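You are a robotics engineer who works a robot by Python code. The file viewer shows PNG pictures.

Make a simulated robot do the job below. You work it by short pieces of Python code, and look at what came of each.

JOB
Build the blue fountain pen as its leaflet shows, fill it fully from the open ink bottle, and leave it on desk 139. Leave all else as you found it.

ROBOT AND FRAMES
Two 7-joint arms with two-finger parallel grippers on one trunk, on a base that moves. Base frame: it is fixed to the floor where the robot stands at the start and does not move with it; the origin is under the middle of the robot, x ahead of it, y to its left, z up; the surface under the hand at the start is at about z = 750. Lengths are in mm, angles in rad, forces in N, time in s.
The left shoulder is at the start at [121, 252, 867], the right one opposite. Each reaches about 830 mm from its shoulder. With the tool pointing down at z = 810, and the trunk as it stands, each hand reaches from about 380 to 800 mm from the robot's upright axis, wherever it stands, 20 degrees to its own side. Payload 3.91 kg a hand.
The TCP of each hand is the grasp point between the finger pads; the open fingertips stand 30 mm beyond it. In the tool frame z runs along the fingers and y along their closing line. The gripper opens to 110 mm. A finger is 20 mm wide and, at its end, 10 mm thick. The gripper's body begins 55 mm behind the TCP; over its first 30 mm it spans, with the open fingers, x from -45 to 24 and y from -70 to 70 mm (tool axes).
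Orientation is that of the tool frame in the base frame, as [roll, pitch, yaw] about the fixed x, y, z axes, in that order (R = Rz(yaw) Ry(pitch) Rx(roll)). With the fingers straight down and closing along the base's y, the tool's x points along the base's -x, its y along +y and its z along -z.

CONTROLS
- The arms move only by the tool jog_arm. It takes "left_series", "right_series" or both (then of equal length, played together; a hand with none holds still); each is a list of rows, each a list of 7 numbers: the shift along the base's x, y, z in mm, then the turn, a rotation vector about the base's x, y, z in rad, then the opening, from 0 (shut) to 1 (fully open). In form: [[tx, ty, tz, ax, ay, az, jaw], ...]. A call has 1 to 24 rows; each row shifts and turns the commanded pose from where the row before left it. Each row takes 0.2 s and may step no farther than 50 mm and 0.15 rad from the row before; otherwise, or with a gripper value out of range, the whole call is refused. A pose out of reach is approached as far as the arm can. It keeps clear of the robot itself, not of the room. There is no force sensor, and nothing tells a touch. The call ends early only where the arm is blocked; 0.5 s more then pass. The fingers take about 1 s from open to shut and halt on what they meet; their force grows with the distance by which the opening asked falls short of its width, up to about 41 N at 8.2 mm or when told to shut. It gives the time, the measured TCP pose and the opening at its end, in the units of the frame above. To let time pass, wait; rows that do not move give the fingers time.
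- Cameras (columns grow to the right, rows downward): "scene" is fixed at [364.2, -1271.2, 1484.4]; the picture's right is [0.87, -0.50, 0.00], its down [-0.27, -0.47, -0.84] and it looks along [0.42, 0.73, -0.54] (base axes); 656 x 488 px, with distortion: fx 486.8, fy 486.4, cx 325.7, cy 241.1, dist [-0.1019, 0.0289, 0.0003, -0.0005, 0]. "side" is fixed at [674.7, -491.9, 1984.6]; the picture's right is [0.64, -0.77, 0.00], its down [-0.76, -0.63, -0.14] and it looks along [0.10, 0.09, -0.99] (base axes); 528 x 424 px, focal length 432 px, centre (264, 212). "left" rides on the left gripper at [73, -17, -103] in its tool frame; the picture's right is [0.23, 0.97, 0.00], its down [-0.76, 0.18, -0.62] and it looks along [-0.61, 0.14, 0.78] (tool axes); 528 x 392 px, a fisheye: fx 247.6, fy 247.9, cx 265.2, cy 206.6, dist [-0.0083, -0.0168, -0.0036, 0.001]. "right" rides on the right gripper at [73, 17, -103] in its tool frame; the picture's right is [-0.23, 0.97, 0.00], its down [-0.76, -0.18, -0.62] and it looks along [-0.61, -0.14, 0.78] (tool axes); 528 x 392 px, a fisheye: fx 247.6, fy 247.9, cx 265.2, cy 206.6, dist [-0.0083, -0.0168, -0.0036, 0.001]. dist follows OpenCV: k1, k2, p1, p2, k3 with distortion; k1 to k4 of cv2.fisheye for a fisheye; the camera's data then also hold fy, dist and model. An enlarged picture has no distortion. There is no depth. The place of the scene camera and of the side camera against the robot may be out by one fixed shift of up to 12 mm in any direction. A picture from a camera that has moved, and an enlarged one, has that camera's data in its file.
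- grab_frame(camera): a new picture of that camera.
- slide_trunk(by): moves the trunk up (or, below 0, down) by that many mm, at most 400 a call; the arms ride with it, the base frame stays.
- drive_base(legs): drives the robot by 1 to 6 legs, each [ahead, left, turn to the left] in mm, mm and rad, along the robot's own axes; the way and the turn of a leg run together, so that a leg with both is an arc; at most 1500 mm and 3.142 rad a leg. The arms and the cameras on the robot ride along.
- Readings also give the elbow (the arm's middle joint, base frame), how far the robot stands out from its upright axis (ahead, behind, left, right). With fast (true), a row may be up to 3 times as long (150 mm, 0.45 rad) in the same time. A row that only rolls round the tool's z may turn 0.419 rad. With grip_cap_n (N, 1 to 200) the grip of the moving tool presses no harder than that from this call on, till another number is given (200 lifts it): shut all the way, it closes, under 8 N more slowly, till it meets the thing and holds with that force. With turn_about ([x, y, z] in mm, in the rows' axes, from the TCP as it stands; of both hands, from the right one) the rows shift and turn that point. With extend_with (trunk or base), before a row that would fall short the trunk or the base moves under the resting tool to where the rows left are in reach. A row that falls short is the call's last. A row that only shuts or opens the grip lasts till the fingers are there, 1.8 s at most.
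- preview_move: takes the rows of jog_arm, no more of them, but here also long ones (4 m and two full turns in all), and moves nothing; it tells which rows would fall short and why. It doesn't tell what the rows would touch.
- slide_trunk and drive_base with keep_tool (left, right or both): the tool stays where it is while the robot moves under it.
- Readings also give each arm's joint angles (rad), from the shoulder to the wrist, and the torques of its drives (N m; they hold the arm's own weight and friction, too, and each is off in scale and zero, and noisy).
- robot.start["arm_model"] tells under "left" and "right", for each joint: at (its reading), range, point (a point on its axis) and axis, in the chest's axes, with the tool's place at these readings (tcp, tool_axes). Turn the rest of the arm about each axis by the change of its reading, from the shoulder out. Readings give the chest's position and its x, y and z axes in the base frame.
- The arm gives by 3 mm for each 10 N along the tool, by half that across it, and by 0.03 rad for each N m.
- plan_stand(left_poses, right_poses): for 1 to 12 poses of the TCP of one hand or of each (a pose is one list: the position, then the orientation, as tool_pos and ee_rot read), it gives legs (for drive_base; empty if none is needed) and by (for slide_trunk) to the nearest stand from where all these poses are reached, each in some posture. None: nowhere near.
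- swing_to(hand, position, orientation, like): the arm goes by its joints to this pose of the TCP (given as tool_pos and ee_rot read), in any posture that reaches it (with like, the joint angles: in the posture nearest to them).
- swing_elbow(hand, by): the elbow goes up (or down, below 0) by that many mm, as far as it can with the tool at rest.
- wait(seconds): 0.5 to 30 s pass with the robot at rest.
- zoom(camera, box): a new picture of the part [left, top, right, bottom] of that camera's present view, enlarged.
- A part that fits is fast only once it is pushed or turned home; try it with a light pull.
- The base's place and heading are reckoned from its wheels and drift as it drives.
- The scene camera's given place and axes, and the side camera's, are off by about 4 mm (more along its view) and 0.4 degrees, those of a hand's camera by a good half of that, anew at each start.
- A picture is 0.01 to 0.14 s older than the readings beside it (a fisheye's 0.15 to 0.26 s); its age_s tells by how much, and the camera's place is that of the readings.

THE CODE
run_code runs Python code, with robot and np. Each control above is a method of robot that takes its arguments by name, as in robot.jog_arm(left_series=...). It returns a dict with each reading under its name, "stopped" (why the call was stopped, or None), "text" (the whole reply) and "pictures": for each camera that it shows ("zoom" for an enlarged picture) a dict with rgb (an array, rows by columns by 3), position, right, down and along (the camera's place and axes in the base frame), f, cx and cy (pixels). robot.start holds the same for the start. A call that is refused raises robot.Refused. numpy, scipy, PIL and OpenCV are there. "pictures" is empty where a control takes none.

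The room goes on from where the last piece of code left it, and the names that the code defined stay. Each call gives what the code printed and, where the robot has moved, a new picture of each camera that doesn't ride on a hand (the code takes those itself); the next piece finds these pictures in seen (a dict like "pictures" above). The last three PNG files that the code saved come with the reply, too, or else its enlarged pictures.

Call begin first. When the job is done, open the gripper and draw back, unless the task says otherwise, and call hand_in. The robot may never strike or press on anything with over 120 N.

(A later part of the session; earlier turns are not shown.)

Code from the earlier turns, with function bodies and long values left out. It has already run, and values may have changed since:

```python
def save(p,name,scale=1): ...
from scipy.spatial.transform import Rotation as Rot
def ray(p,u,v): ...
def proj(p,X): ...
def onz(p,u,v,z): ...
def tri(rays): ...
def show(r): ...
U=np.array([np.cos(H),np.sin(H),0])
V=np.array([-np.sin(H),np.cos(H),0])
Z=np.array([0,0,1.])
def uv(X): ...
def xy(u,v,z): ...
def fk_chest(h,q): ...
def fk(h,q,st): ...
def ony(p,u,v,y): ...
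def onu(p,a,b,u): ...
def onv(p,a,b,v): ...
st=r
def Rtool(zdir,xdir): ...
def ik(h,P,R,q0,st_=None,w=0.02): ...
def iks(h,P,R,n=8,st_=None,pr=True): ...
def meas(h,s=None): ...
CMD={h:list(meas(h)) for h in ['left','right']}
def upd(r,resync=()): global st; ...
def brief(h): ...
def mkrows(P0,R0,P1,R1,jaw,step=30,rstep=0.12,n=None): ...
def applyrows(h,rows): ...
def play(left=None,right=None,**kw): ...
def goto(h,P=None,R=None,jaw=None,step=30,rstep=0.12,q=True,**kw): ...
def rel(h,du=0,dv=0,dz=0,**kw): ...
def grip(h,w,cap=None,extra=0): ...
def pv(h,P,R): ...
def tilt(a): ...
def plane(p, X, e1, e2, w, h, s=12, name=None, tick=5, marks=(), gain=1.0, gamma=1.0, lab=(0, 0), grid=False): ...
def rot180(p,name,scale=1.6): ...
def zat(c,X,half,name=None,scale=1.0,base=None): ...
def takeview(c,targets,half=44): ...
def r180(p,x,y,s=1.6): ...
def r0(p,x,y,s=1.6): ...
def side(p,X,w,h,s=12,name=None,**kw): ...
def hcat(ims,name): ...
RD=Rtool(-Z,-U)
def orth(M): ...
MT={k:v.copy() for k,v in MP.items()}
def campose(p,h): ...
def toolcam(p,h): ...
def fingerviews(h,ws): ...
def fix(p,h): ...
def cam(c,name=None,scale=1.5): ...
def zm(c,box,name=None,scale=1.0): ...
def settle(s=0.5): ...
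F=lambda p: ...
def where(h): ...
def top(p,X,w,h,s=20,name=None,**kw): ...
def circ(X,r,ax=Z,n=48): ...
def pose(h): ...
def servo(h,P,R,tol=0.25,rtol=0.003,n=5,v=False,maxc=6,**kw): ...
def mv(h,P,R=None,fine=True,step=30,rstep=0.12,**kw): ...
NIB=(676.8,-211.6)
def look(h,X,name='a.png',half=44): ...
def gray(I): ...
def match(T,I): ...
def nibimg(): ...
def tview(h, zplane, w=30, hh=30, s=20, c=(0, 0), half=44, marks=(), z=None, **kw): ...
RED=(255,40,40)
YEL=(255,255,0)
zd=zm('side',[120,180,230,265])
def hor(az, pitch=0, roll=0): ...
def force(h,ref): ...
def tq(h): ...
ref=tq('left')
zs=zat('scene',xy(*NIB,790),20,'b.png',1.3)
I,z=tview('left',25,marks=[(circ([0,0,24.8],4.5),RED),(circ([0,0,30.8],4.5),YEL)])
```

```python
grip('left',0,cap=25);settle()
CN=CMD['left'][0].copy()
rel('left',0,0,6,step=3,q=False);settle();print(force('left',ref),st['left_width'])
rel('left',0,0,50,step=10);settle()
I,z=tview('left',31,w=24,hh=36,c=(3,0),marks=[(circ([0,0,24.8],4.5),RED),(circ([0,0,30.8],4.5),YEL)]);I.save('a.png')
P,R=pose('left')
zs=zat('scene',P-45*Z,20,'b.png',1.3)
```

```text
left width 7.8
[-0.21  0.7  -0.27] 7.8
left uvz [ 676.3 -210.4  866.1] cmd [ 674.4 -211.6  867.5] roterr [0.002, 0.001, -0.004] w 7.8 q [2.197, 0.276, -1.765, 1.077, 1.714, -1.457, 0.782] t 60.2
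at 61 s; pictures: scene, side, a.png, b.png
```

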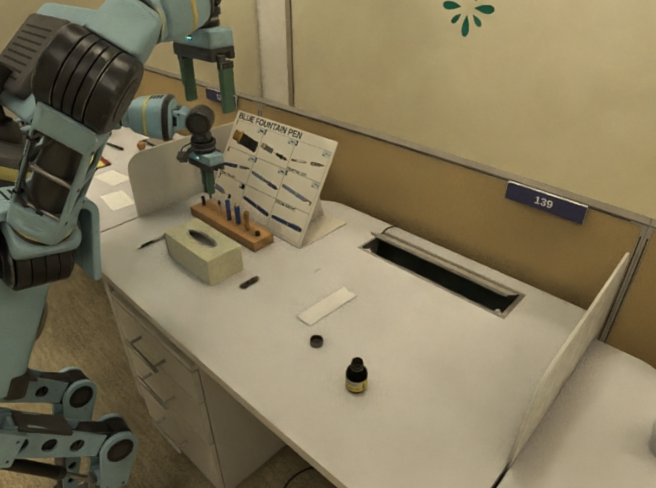

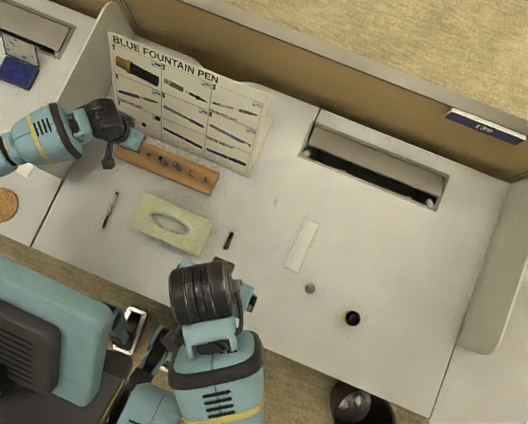

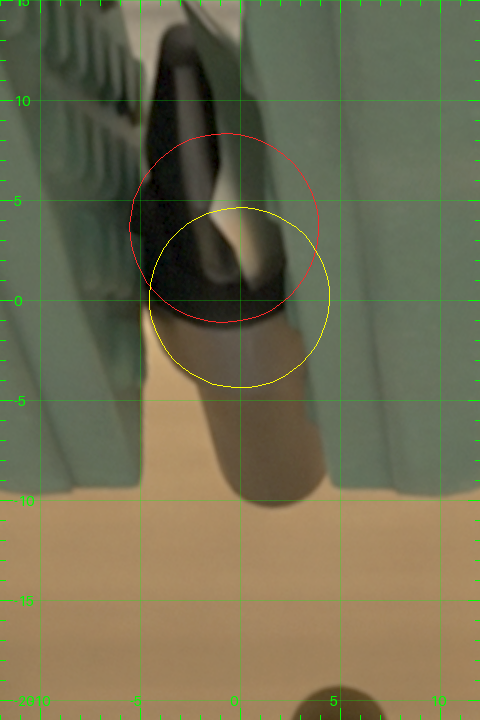

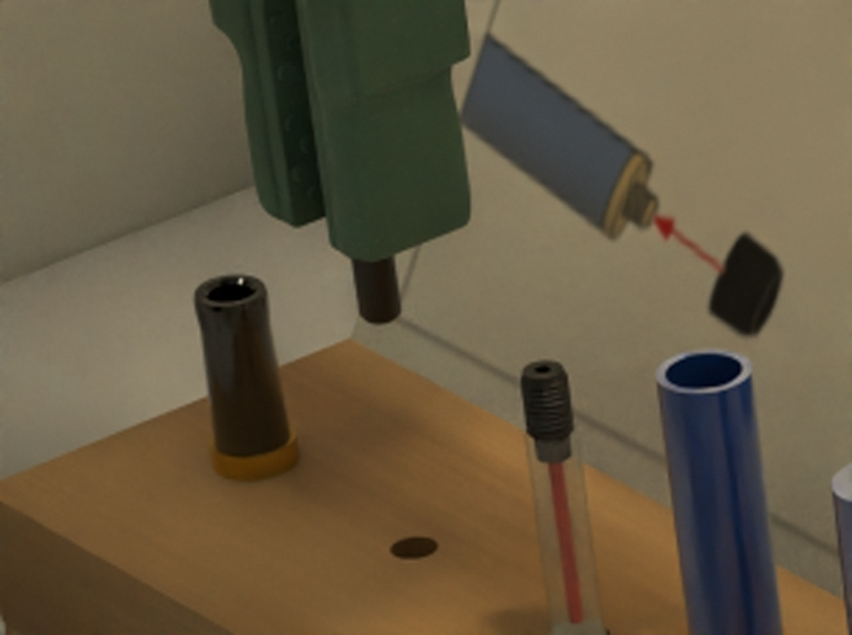

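```python
goto('left',CN+xy(-0.4,41.7,56),q=False,step=15)
goto('left',CN+xy(-0.4,41.7,47),q=False,step=5);settle();where('left')
def sview(X,w=24,h=36,s=20,half=20,**kw):
    z=zat('scene',X,half);kw.setdefault('gamma',.7)
    return side(z,X+SOFF,w,h,s,grid=True,**kw)
SOFF=np.zeros(3)
I,z=tview('left',48.5,w=24,hh=36,c=(0,0),marks=[(circ([0,0,46],3.3),RED),(circ([0,0,48.5],5.4),YEL),(circ([0,0,48.5],3.6),YEL)])
hcat([I,sview(xy(676,-170,812),30,36)],'a.png')
```

```text
left campose [ 675.42 -169.19  858.08] cmd [ 673.96 -169.91  858.52] read [ 676.1 -171.2  857.9] rot [0.0014, -0.0001, -0.0031]
at 63 s; pictures: scene, side, a.png
```

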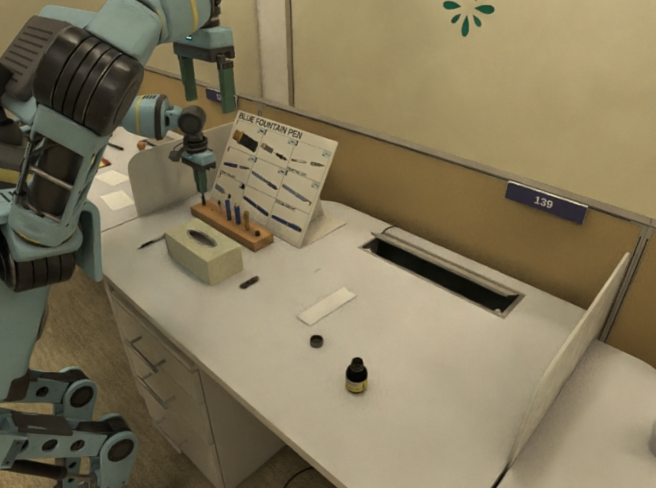

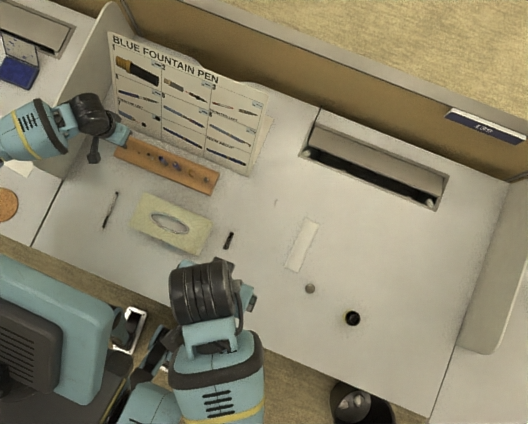

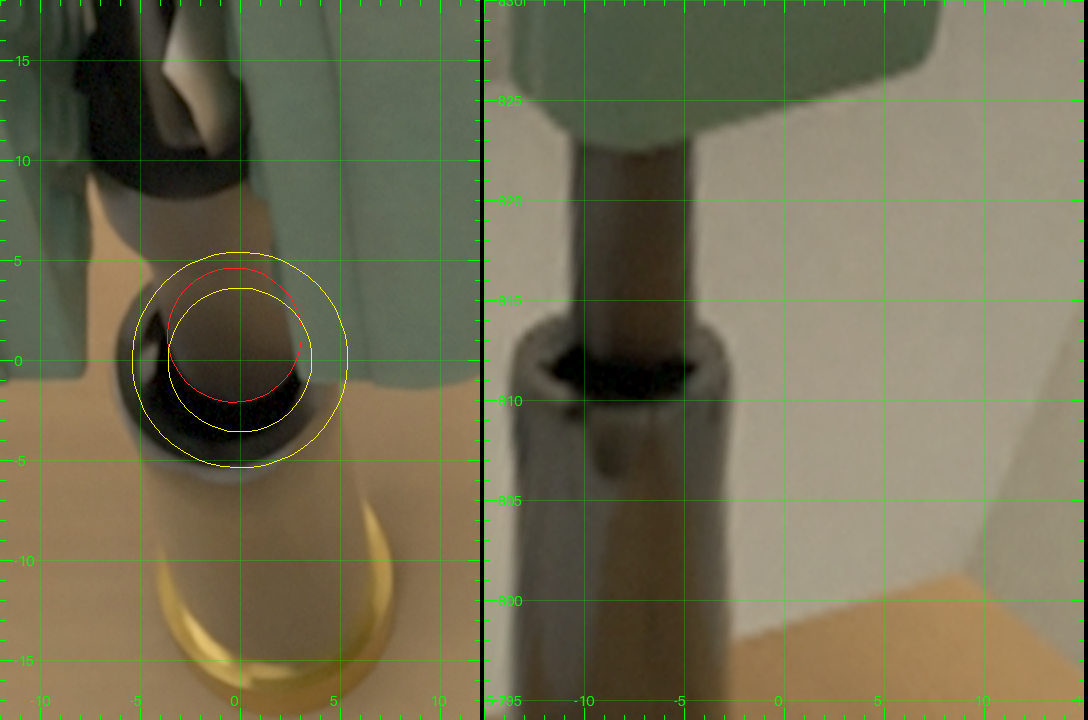

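```python
rel('left',-0.2,0.7,-1.2,q=False);settle()
def chk():
    I,z=tview('left',47,w=24,hh=36,c=(0,0),marks=[(circ([0,0,46],3.3),RED),(circ([0,0,47],5.4),YEL),(circ([0,0,47],3.6),YEL)])
    return [I,sview(xy(676,-170,812),30,36)]
SOFF=xy(-6.9,4.2,2)
a=chk();hcat(a,'a.png')
ref=tq('left')
def descend(h,d,n,fmax=6,dirv=-Z,v=True):
    for i in range(n):
        goto(h,CMD[h][0]+dirv*d,q=False);settle();b=cam(h)
        f=force(h,ref)
        if v: print('cmd',uv(CMD[h][0]).round(1),'cam',uv(b['P']).round(1),'read',uv(meas(h)[0]).round(1),'F',f.round(1),'w',st[h+'_width'])
        if -f@uv(dirv)>fmax: return True
    return False
descend('left',2,5,4)
hcat(chk(),'b.png')
```

```text
cmd [ 673.8 -169.2  855.3] cam [ 675.8 -168.3  855.7] read [ 674.1 -169.9  854.7] F [ 2.  -0.5 -0.4] w 7.8
cmd [ 673.8 -169.2  853.3] cam [ 675.  -168.4  853.6] read [ 675.3 -169.6  852.8] F [ 1.3 -0.1  1.8] w 7.8
cmd [ 673.8 -169.2  851.3] cam [ 675.9 -168.5  850.6] read [ 676.  -168.6  852.2] F [ 1.9 -0.7  1.2] w 7.8
cmd [ 673.8 -169.2  849.3] cam [ 674.5 -168.3  849.4] read [ 675.8 -170.3  849.5] F [ 2.2 -0.2  2.1] w 7.8
cmd [ 673.8 -169.2  847.3] cam [ 675.6 -168.9  847.6] read [ 674.9 -169.7  847.7] F [ 2.9 -0.4  1.5] w 7.8
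at 69 s; pictures: scene, side, a.png, b.png
```

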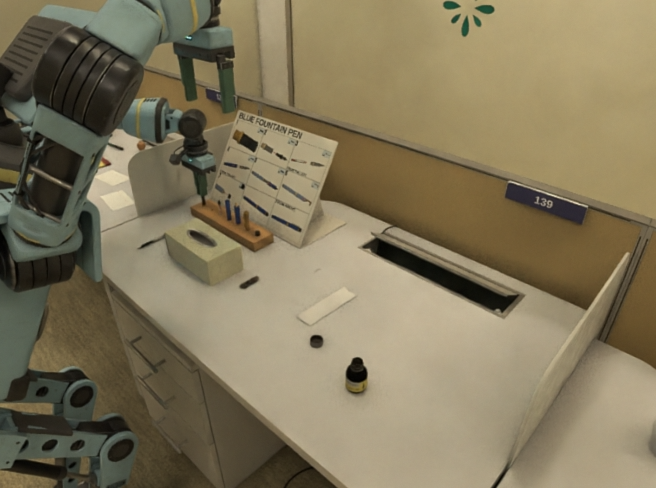

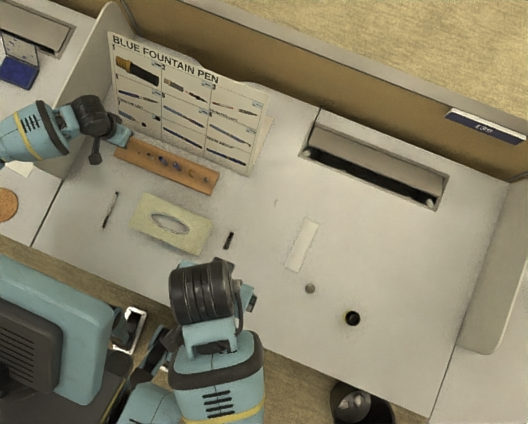

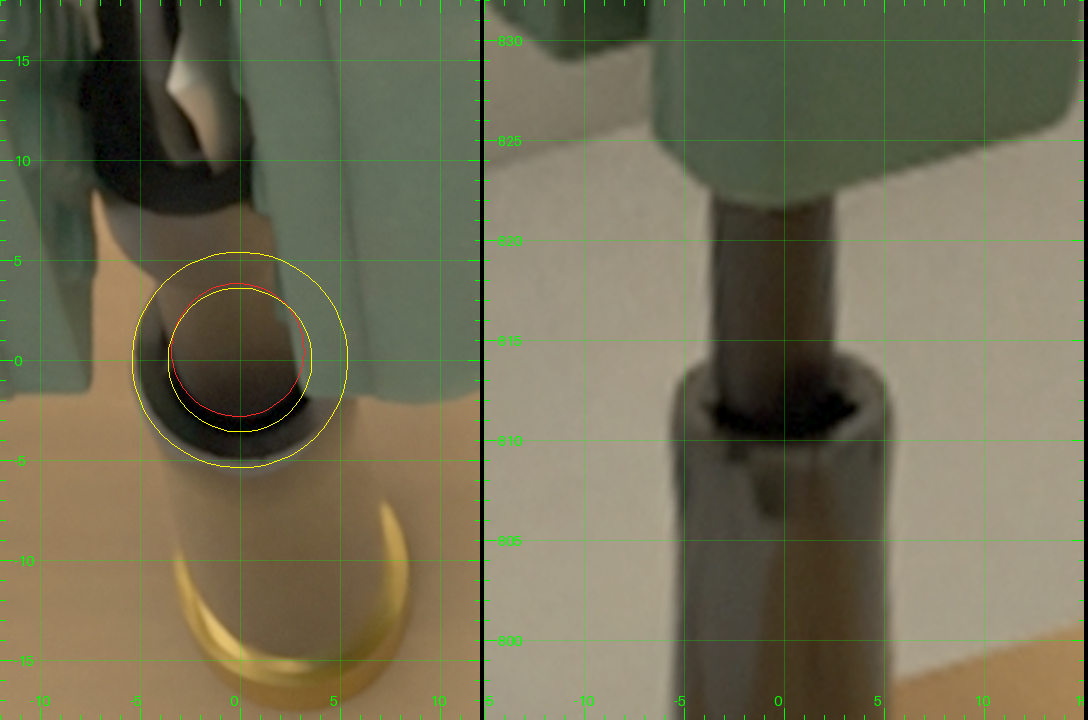

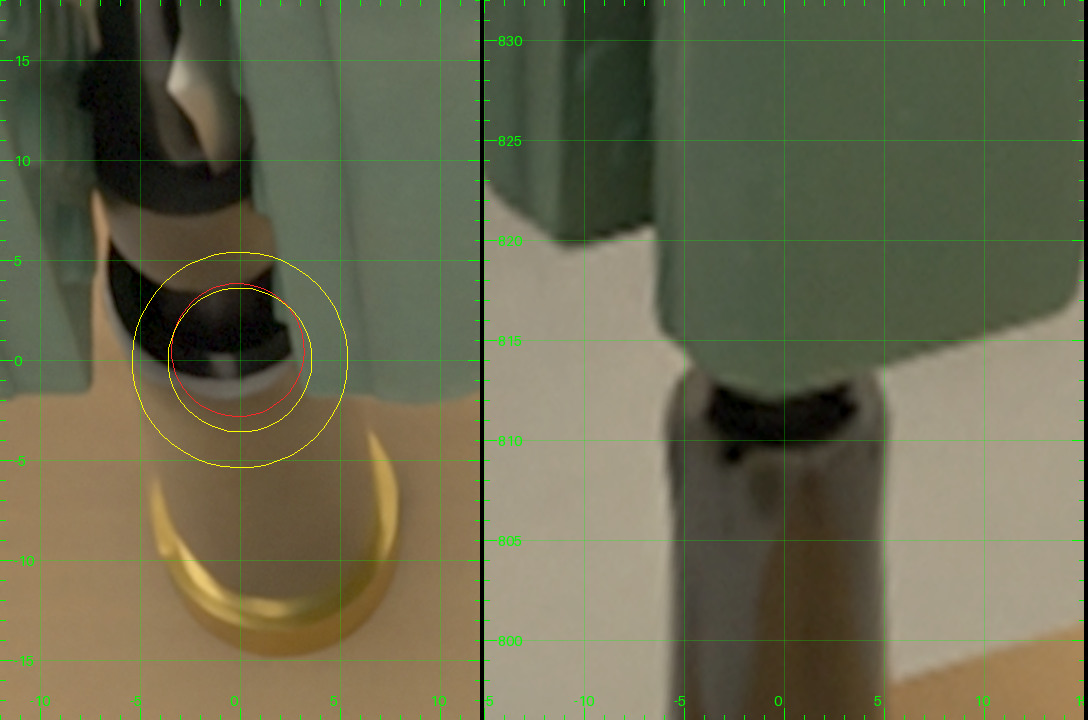

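```python
descend('left',1.5,9,15)
def chk2():
    I,z=tview('left',31,w=24,hh=36,c=(3,0),marks=[(circ([0,0,30.8],4.5),RED),(circ([0,0,30.8],5.4),YEL)])
    return [I,sview(xy(676,-170,800),30,46,16)]
hcat(chk2(),'a.png')
```

```text
cmd [ 673.8 -169.2  845.8] cam [ 675.8 -168.2  847.3] read [ 674.8 -169.9  846.9] F [-0.4  0.2  4.7] w 7.8
cmd [ 673.8 -169.2  844.3] cam [ 675.5 -168.4  846.8] read [ 674.7 -170.2  846.4] F [1.6 0.  5.6] w 7.8
cmd [ 673.8 -169.2  842.8] cam [ 676.  -168.9  846. ] read [ 675.5 -169.   845.8] F [1.8 0.7 7.3] w 7.8
cmd [ 673.8 -169.2  841.3] cam [ 675.4 -168.4  844.4] read [ 675.9 -169.9  844.9] F [1.6 0.  8. ] w 7.8
cmd [ 673.8 -169.2  839.8] cam [ 675.  -170.   841.6] read [ 675.7 -169.8  841. ] F [1.3 0.5 6.5] w 7.8
cmd [ 673.8 -169.2  838.3] cam [ 675.5 -170.   841.2] read [ 676.8 -170.   841. ] F [ 3.  -1.2  6.2] w 7.8
cmd [ 673.8 -169.2  836.8] cam [ 675.4 -168.9  840.2] read [ 677.3 -170.   840.9] F [1.4 0.1 9. ] w 7.8
cmd [ 673.8 -169.2  835.3] cam [ 677.4 -168.4  842.1] read [ 677.4 -170.3  840.8] F [2.5 1.  9.4] w 7.8
cmd [ 673.8 -169.2  833.8] cam [ 675.3 -168.9  840.1] read [ 677.2 -170.3  840.7] F [ 1.8 -0.7 13.8] w 7.8
at 78 s; pictures: scene, side, a.png
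```

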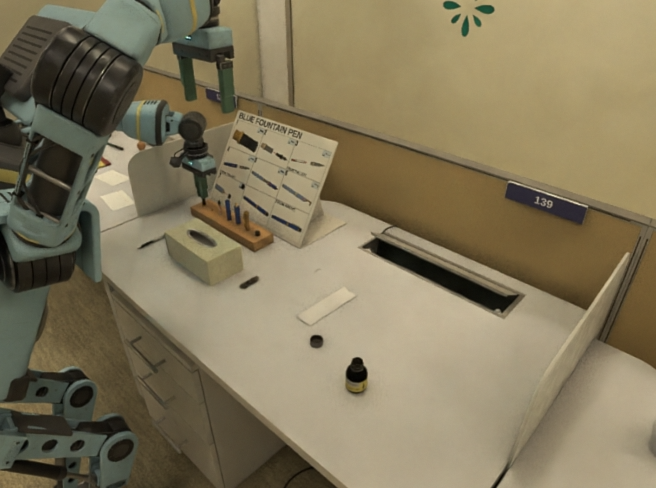

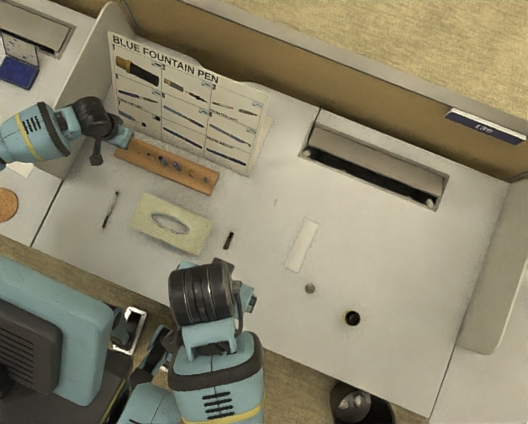

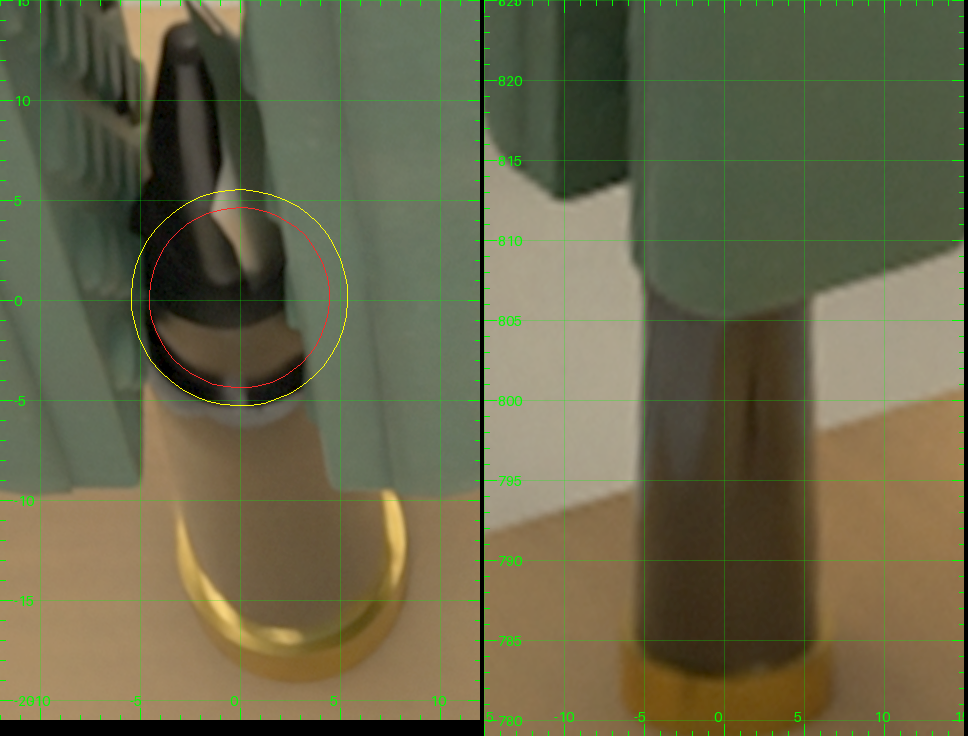

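```python
descend('left',1.5,2,20)
rel('left',0,0,10.5,step=3,q=False);settle();where('left');print(force('left',ref))
rel('left',0,0,4,step=2,q=False);settle();where('left');print(force('left',ref))
hcat(chk2(),'a.png')
```

```text
cmd [ 673.8 -169.2  832.3] cam [ 675.4 -169.1  840. ] read [ 676.3 -170.7  840.8] F [ 3.2 -0.7 14.1] w 7.8
cmd [ 673.8 -169.2  830.8] cam [ 675.5 -169.2  840.8] read [ 676.4 -170.5  840.5] F [ 2.8  0.9 17.3] w 7.8
left campose [ 675.83 -168.19  839.97] cmd [ 673.76 -169.21  841.32] read [ 675.  -168.6  839.8] rot [0.0007, -0.0002, -0.0026]
[1.46 0.96 0.63]
left campose [ 676.17 -169.45  846.07] cmd [ 673.76 -169.21  845.32] read [ 676.9 -169.1  844.3] rot [0.0026, 0.003, -0.0041]
[ 1.7  -0.16  0.11]
at 82 s; pictures: scene, side, a.png
```

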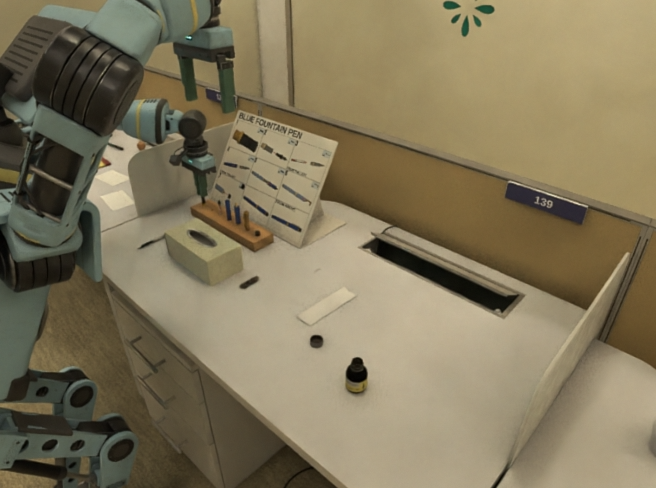

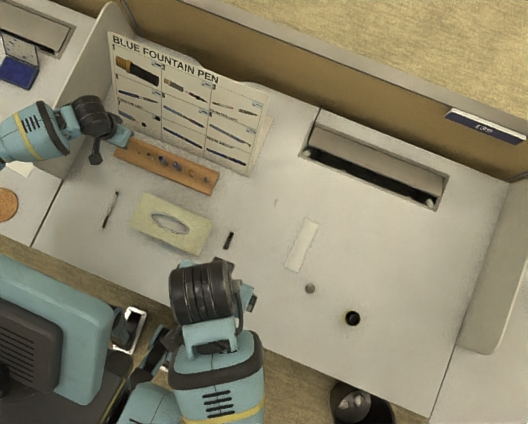

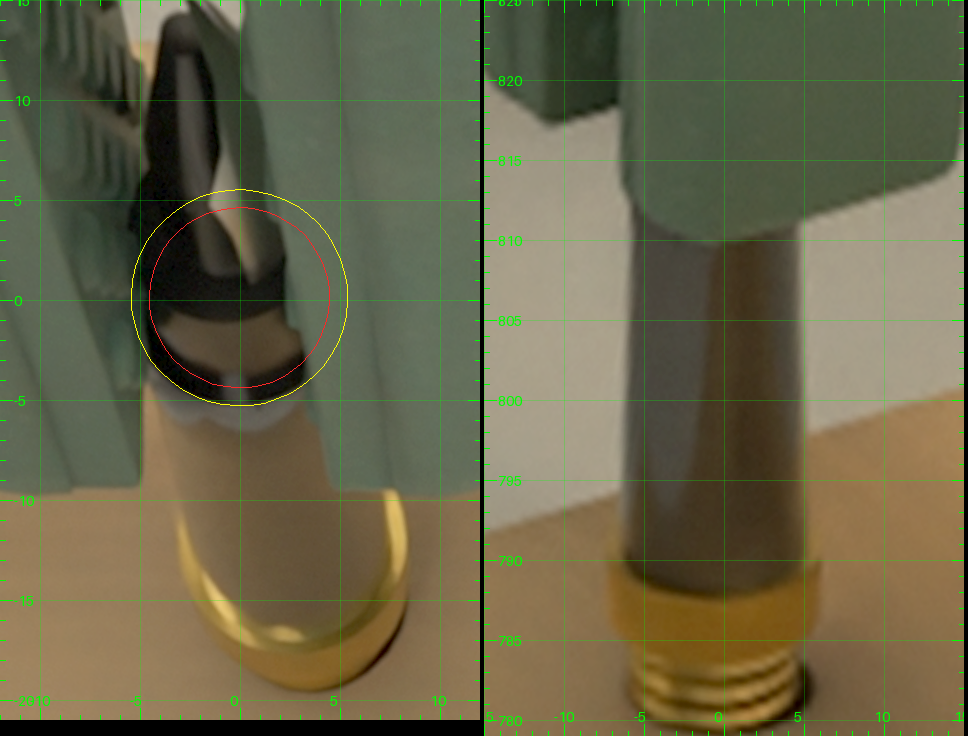

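```python
rel('left',0,0,-5.3,step=2,q=False);settle();print(force('left',ref))
CS=CMD['left'][0].copy()
grip('left',22);rel('left',0,0,35,step=12);settle()
I,z=tview('left',60,w=30,hh=50,s=16,c=(0,0));hcat([I,sview(xy(676,-170,808),30,64,12)],'a.png')
for u_,v_ in [(500,-250),(560,-280)]:
  for az in [0.6,0.9,1.2]:
    for ro in [np.pi]:
      for q0 in ([1.8,0.6,-1.7,2,2.0,0.8,-0.8],[1.8,0.6,-1.7,2,-1.1,-0.8,2.3]):
        q,e,a,pts=ik('right',xy(u_,v_,960),hor(az,0,ro),np.array(q0));print(u_,v_,az,q,round(e,1),uv(pts[3]).round())
```

```text
[2.01 0.84 3.6 ]
left width 21.9
left uvz [ 676.5 -169.6  873. ] cmd [ 673.8 -169.2  875. ] roterr [0.002, 0.0, -0.004] w 21.9 q [2.208, 0.374, -1.761, 1.131, 1.709, -1.464, 0.738] t 85.3
500 -250 0.6 [ 1.45  0.29 -1.38  2.2   2.73  1.18 -1.94] 0.0 [ 372. -652.  873.]
500 -250 0.6 [ 1.34  0.26 -1.29  2.2  -0.42 -1.14  1.09] 0.0 [ 353. -645.  848.]
500 -250 0.9 [ 1.95  0.44 -1.79  2.19  2.73  0.9  -1.39] 0.0 [ 421. -700. 1013.]
500 -250 0.9 [ 1.57  0.45 -1.42  2.19 -0.26 -0.78  1.29] 0.0 [ 381. -704.  913.]
500 -250 1.2 [ 2.07  0.51 -1.88  2.09  2.39  0.5  -0.98] 0.0 [ 417. -723. 1048.]
500 -250 1.2 [ 1.53  0.52 -1.3   2.09  0.19 -0.33  0.89] 0.0 [ 370. -726.  911.]
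560 -280 0.6 [ 1.67  0.42 -1.49  2.11  2.8   1.05 -1.7 ] 0.0 [ 399. -695.  938.]
560 -280 0.6 [ 1.47  0.39 -1.28  2.11 -0.33 -0.98  1.21] 0.0 [ 371. -685.  885.]
560 -280 0.9 [ 2.04  0.52 -1.85  2.06  2.63  0.71 -1.19] 0.0 [ 415. -726. 1041.]
560 -280 0.9 [ 1.58  0.53 -1.34  2.06 -0.18 -0.56  1.27] 0.0 [ 376. -728.  924.]
560 -280 1.2 [ 1.98  0.59 -1.74  1.93  2.1   0.26 -0.72] 0.0 [ 403. -746. 1025.]
560 -280 1.2 [ 1.61  0.57 -1.3   1.93  0.63 -0.14  0.53] 0.0 [ 374. -742.  935.]
at 86 s; pictures: scene, side, a.png
```

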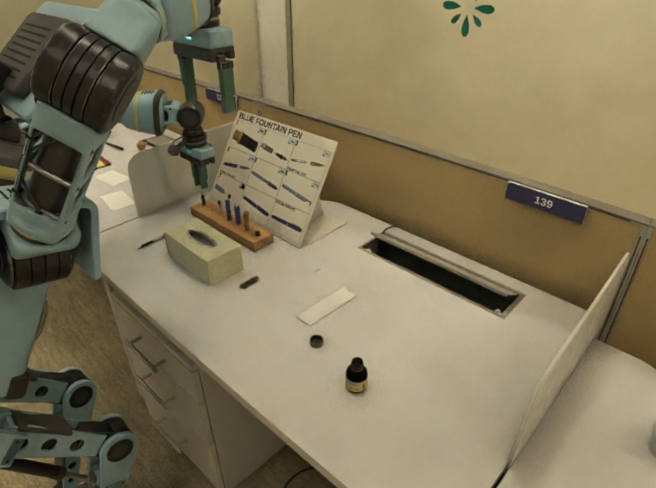

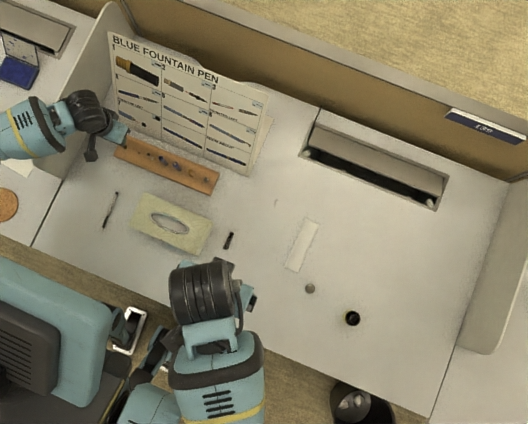

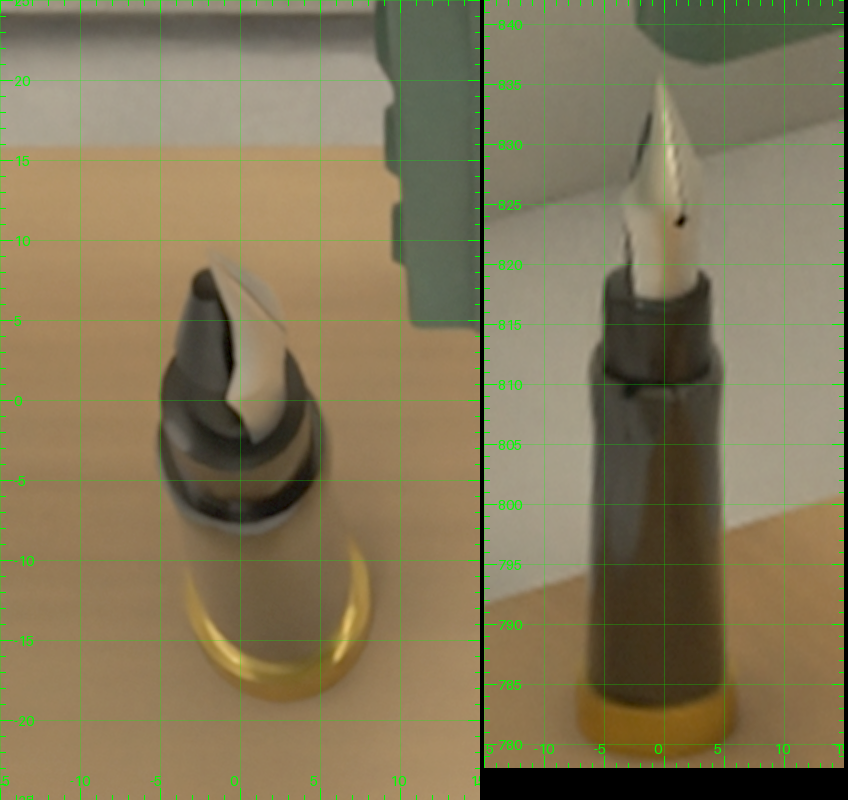

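```python
def eul(R): return Rot.from_matrix(R).as_euler('xyz').tolist()
def jpath(h,q1,n=8):
    q0=np.array(st[h+'_joint angles'])
    for t in np.linspace(0,1,n):
        p,R,pts,_=fk(h,q0+(q1-q0)*t,st);print(round(t,2),'tcp',uv(p).round(),'wrist',uv(pts[5]).round(),'elbow',uv(pts[3]).round())
RBd=hor(0.9,0,np.pi)
Pi=xy(480,-420,1080)
qi,e,a,pts=ik('right',Pi,RBd,np.array([1.8,0.6,-1.7,2,-0.5,-0.8,1.3]));print(qi,e,a)
jpath('right',qi)
```

```text
[ 1.7   1.05 -1.08  2.51  0.38 -0.55  1.1 ] 4.229758958970808 0.01510708048309863
0.0 tcp [ 451. -611. 1258.] wrist [ 451. -611. 1448.] elbow [ 199. -757. 1347.]
0.14 tcp [ 467. -736. 1225.] wrist [ 422. -720. 1409.] elbow [ 147. -819. 1311.]
0.29 tcp [ 476. -826. 1168.] wrist [ 400. -795. 1339.] elbow [ 113. -868. 1253.]
0.43 tcp [ 498. -857. 1099.] wrist [ 394. -824. 1254.] elbow [ 104. -902. 1184.]
0.57 tcp [ 538. -818. 1044.] wrist [ 402. -801. 1175.] elbow [ 122. -918. 1114.]
0.71 tcp [ 572. -713. 1025.] wrist [ 410. -738. 1120.] elbow [ 166. -916. 1056.]
0.86 tcp [ 564. -566. 1044.] wrist [ 402. -653. 1091.] elbow [ 226. -896. 1019.]
1.0 tcp [ 484. -420. 1080.] wrist [ 368. -570. 1080.] elbow [ 292. -861. 1008.]
at 86 s; pictures: none, as the robot has not moved
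```

```python
Pi=xy(530,-400,1050)
qi,e,a,pts=ik('right',Pi,RBd,np.array([1.8,0.6,-1.7,2,-0.5,-0.8,1.3]));print(qi,e,a)
r=robot.swing_to(hand='right',position=Pi.tolist(),orientation=eul(RBd),like=qi.tolist());upd(r);CMD['right']=[Pi.copy(),RBd.copy()];brief('right');show(r)
grip('right',30)
# left: above the converter (tips 8 mm over its mouth)
rel('left',0,0,12,q=False)
CC=CN+xy(0.3,-41.4,0)
goto('left',CC+xy(0,0,887-811.5),q=False,step=15)
goto('left',CC+xy(0,0,853-811.5),q=False,step=10);settle();where('left')
I,z=tview('left',27.5,marks=[(circ([0,0,27.5],2.9),RED),(circ([0,0,37.5],3.45),YEL)]);I.save('a.png')
```

```text
[ 1.57  0.9  -1.03  2.35  0.37 -0.52  0.95] 0.00906420070407381 1.4682784010523175e-05
solution.py:74: UserWarning: Gimbal lock detected. Setting third angle to zero since it is not possible to uniquely determine all angles.
right uvz [ 528.6 -401.1 1049.9] cmd [ 530. -400. 1050.] roterr [0.001, 0.004, -0.004] w 99.5 q [1.876, 0.967, -1.361, 2.356, 0.098, -0.485, 1.354] t 91.6
time 91.6
stopped None
left_tool_pos [696.4, 36.6, 872.9]
left_ee_rot [3.137, 0.001, -2.845]
left_width 21.9
left_joint angles [2.225, 0.375, -1.777, 1.136, 1.723, -1.461, 0.74]
left_elbow [407.9, 143.2, 1094.3]
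right_tool_pos [623.1, -228.2, 1049.9]
right_ee_rot [1.758, 1.567, 2.952]
right_width 99.5
right_joint angles [1.876, 0.967, -1.361, 2.356, 0.098, -0.485, 1.354]
right_elbow [555.1, -710.5, 1022.0]
trunk travel left (down, up) [-333.0, 181.0]
robot x, y, heading [134.5, -308.8, 0.301]
stands out [693.0, 310.0, 422.0, 578.0]
chest position [187.5, -291.5, 1079.1]
chest axes [[0.8112, 0.2521, -0.5277], [-0.2967, 0.955, 0.0], [0.5039, 0.1566, 0.8494]]
right width 29.7
left campose [ 675.75 -251.72  852.02] cmd [ 674.66 -253.01  853.02] read [ 675.2 -254.7  851.9] rot [0.0036, 0.0012, -0.0043]
at 96 s; pictures: scene, side, a.png
```

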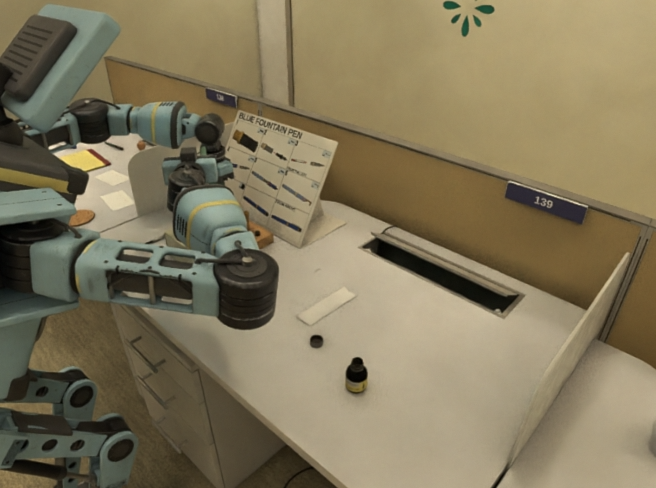

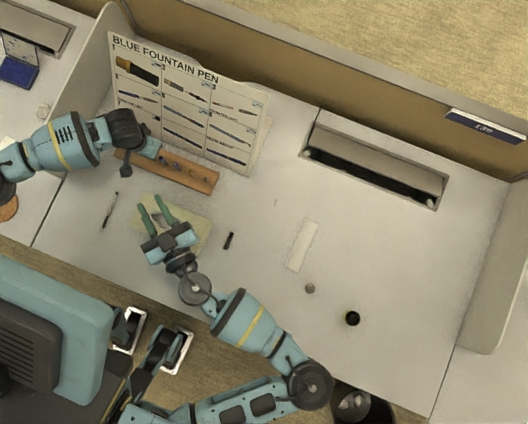

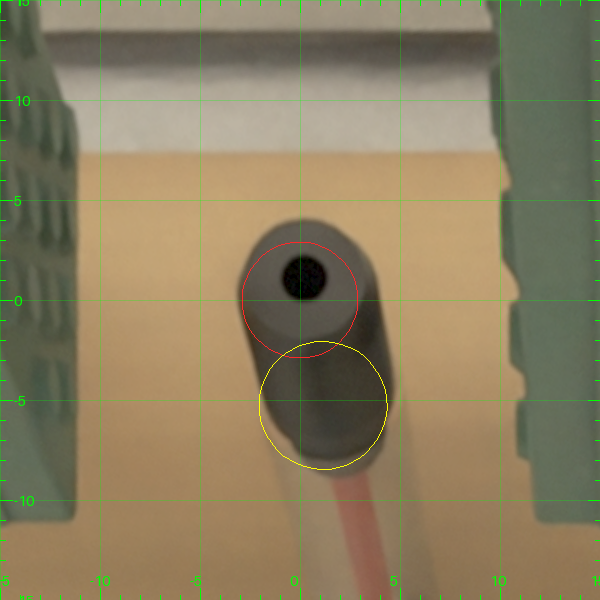

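```python
rel('left',0.6,-0.2,-5.6,q=False,step=3);settle();where('left')
I,z=tview('left',21.5,marks=[(circ([0,0,21.5],2.9),RED),(circ([0,0,31.5],3.45),YEL)]);I.save('a.png')
grip('left',0,cap=25);settle();ref=tq('left');CCG=CMD['left'][0].copy()
rel('left',0,0,8,step=4,q=False);settle();print(force('left',ref))
rel('left',0,0,30,step=8,q=False);settle();print(force('left',ref))
I,z=tview('left',21.5,hh=50,s=16,c=(12,0),marks=[(circ([0,0,21.5],2.9),RED),(circ([0,0,31.5],3.45),YEL),(circ([0,0,65.5],4.2),YEL)]);I.save('b.png')
```

```text
left campose [ 676.42 -253.11  846.18] cmd [ 675.26 -253.21  847.42] read [ 676.4 -252.8  846.9] rot [0.0036, 0.0017, -0.0045]
left width 5.7
[-0.74  0.17 -0.28]
[ 1.22 -0.01 -1.27]
at 102 s; pictures: scene, side, a.png, b.png
```

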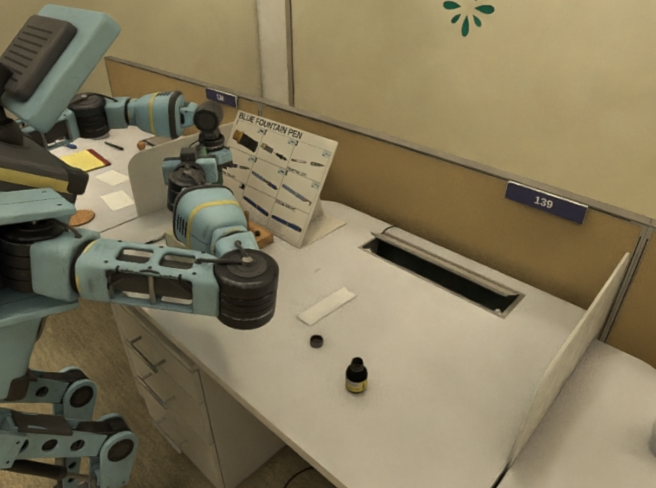

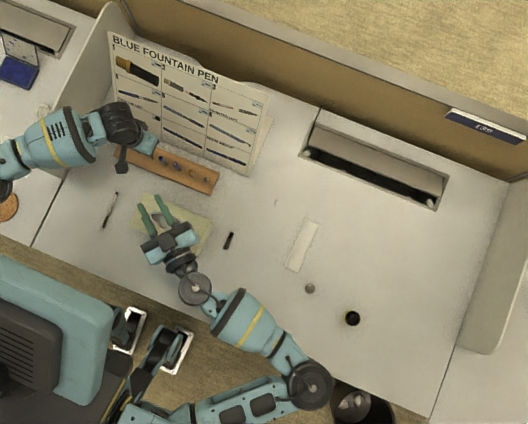

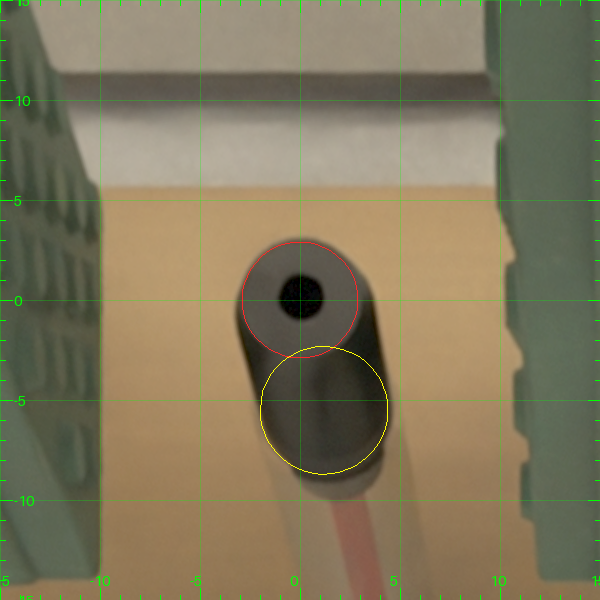

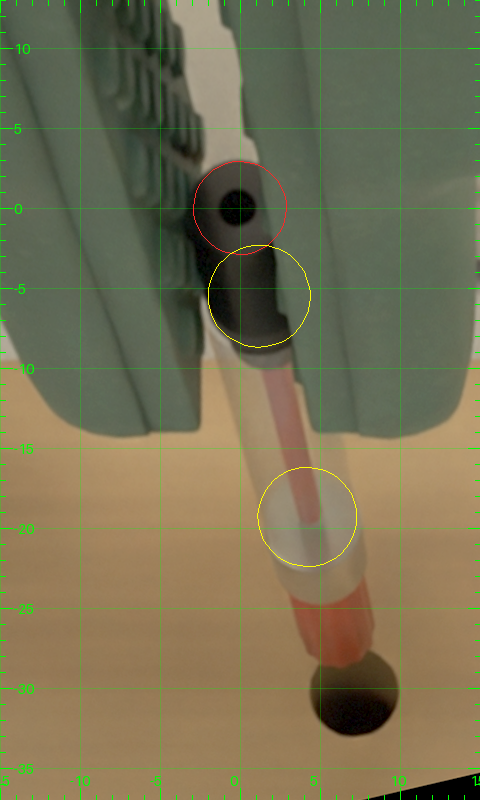

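```python
dB=np.cos(0.9)*U+np.sin(0.9)*V
PH=xy(520,-250,960)
pv('right',PH-100*dB,RBd)
goto('right',PH-100*dB,RBd,step=25)
rel('left',0,0,1012.5-884.5,step=25)
goto('left',xy(518.7,-250,1013.5),step=25);settle()
bl=where('left');br=where('right');rot180(bl,'a.png',1.3);save(br,'b.png',1.3)
zr=zat('right',PH-5*Z,55,base=br);side(zr,PH-5*Z,50,100,9,name='c.png',grid=True,gamma=.7)
```

```text
every row is in reach
right uvz [ 457.9 -326.8  960.8] cmd [ 457.8 -328.3  960. ] roterr [0.001, 0.003, -0.004] w 29.7 q [1.518, 0.719, -1.412, 2.449, -0.302, -0.771, 1.319] t 104.1
left uvz [ 676.8 -252.6 1011. ] cmd [ 675.3 -253.2 1013.4] roterr [0.001, 0.002, -0.005] w 5.7 q [2.381, 0.124, -1.66, 0.871, 1.801, -1.698, 0.745] t 105.7
left uvz [ 520.8 -249.9 1012. ] cmd [ 518.7 -250.  1013.5] roterr [0.002, 0.0, -0.006] w 5.7 q [2.442, 0.443, -1.602, 1.728, 1.874, -1.635, 1.286] t 107.5
left campose [ 520.77 -249.91 1011.5 ] cmd [ 518.7 -250.  1013.5] read [ 520.8 -249.9 1012. ] rot [0.0005, 0.0008, -0.0041]
right campose [ 460.15 -327.52  960.84] cmd [ 457.84 -328.33  960.  ] read [ 457.9 -326.8  960.8] rot [0.0032, 0.0024, -0.0027]
at 108 s; pictures: scene, side, a.png, b.png, c.png
```

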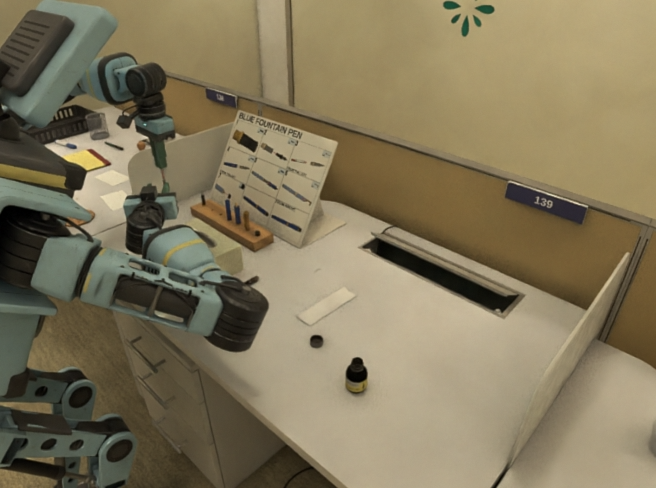

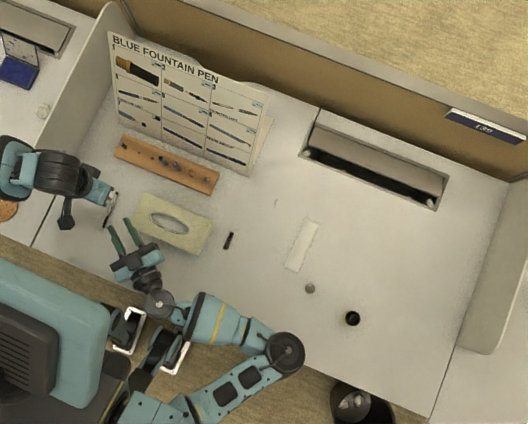

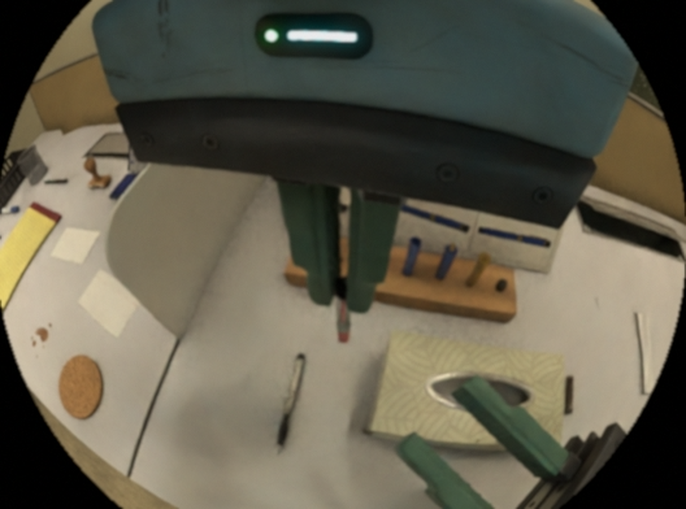

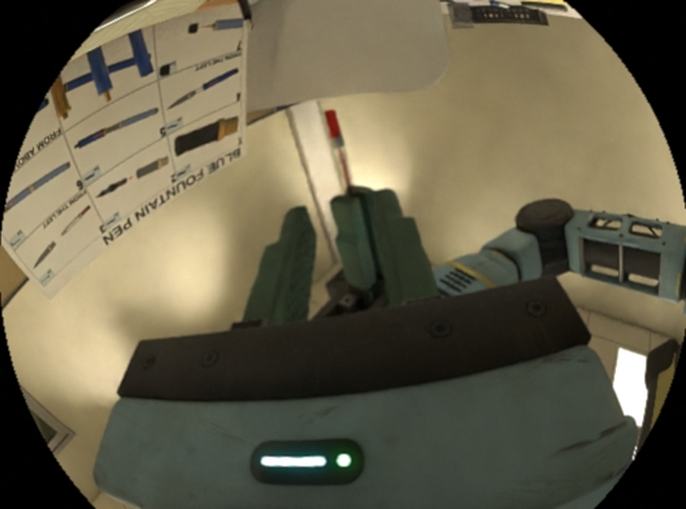

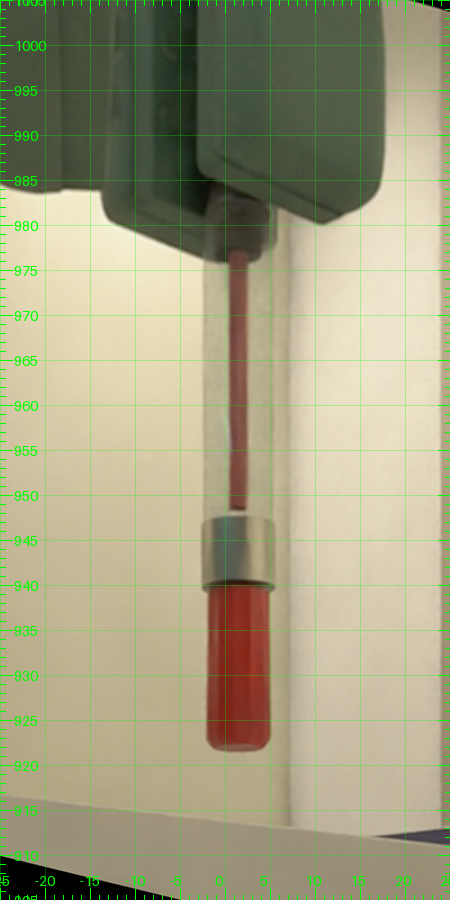

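```python
eB=np.cross(dB,Z) # to the right as seen from the right hand
goto('right',PH-55*dB+0.5*eB-1*Z,step=15,q=False);
goto('right',PH-21*dB+0.5*eB-1*Z,step=10);settle();br=where('right')
I,z=tview('right',20,w=40,hh=60,s=14,c=(5,0),half=55)
zl=zat('left',PH,44)
hcat([I,top(zl,PH+10*Z,60,60,14,grid=True,gamma=.6)],'a.png')
```

```text
right uvz [ 508.4 -266.   959.5] cmd [ 507.3 -266.8  959. ] roterr [0.001, 0.004, -0.002] w 29.7 q [1.588, 0.508, -1.412, 2.204, -0.25, -0.742, 1.309] t 110.3
right campose [ 509.57 -268.    958.45] cmd [ 507.34 -266.76  959.  ] read [ 508.  -266.2  959.4] rot [0.0022, 0.0039, -0.0026]
at 111 s; pictures: scene, side, a.png
```

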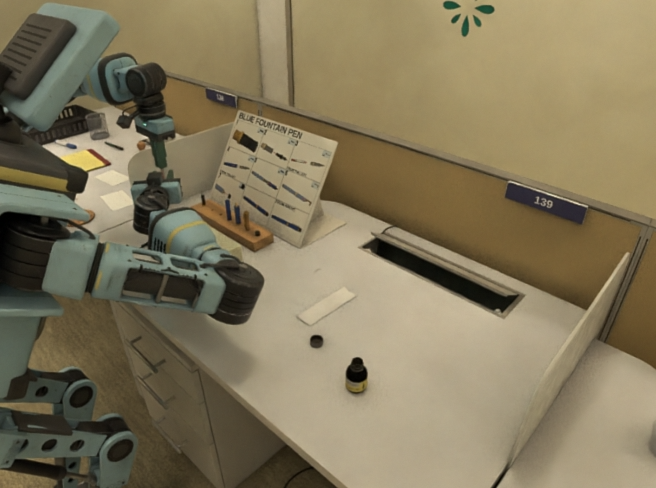

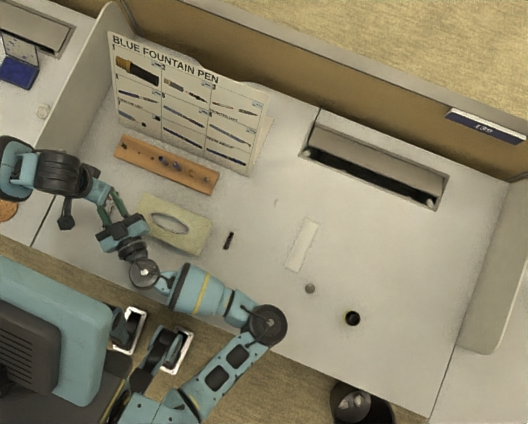

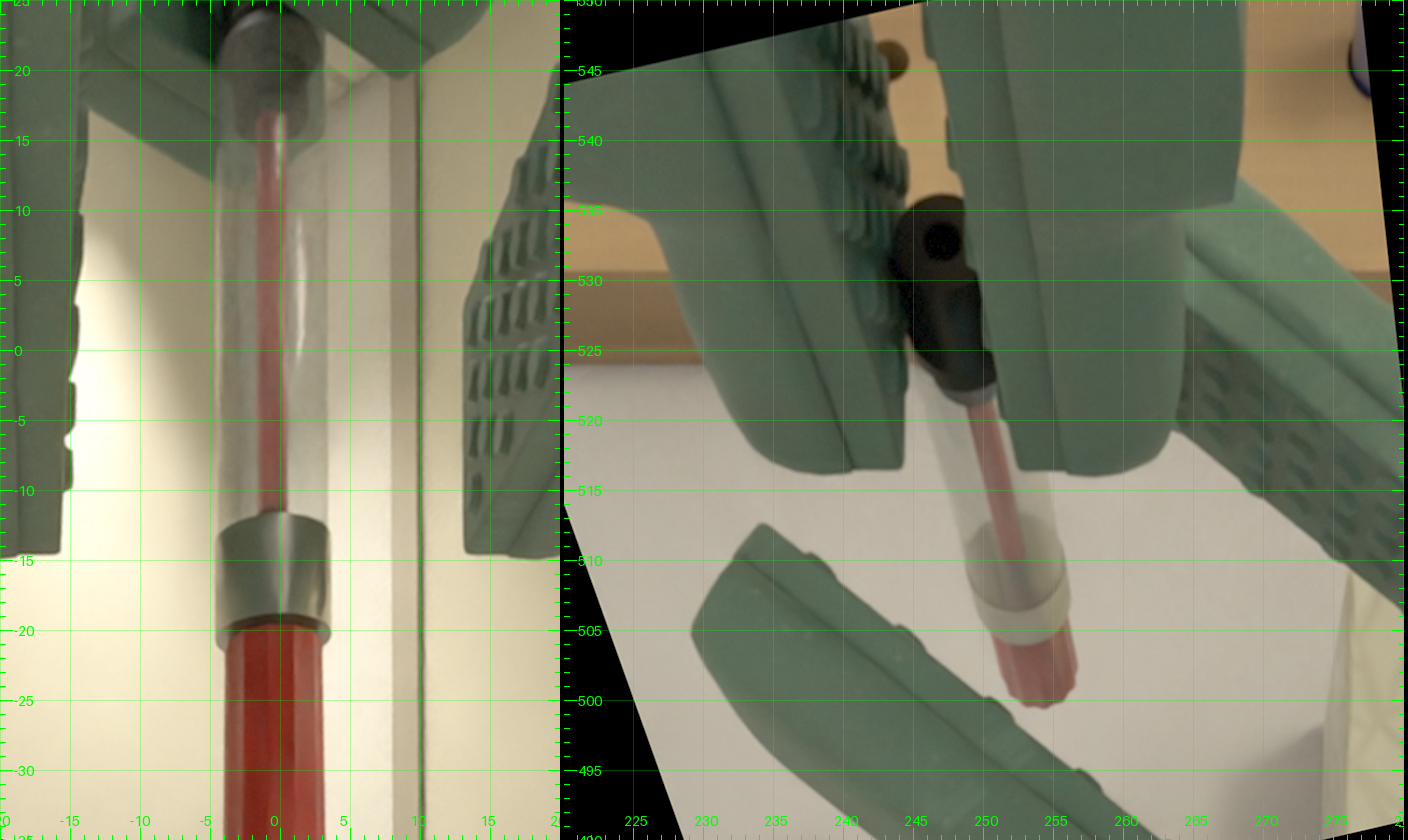

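```python
goto('right',CMD['right'][0]-0.6*eB,q=False);settle()
refl=tq('left');refr=tq('right')
grip('right',0,cap=30);settle();print(force('left',refl),force('right',refr))
CHL=CMD['left'][0].copy();CHR=CMD['right'][0].copy()
I,z=tview('right',20,w=30,hh=70,s=12,c=(0,0),half=60)
grip('left',24);settle()
I2,z=tview('left',21.5,s=24,marks=[(circ([0,0,21.5],2.9),RED),(circ([0,0,31.5],3.45),YEL)])
rel('left',0,0,40,step=10);settle()
I3,z=tview('right',20,w=30,hh=70,s=12,c=(0,0),half=60)
hcat([I,I2,I3],'a.png')
```

```text
right width 6.3
[ 0.97 -0.97  0.12] [0.1  0.77 0.11]
left width 23.9
left uvz [ 521.  -250.2 1052. ] cmd [ 518.7 -250.  1053.5] roterr [0.002, 0.001, -0.005] w 23.9 q [2.503, 0.426, -1.546, 1.665, 1.934, -1.717, 1.267] t 115.7
at 116 s; pictures: scene, side, a.png
```

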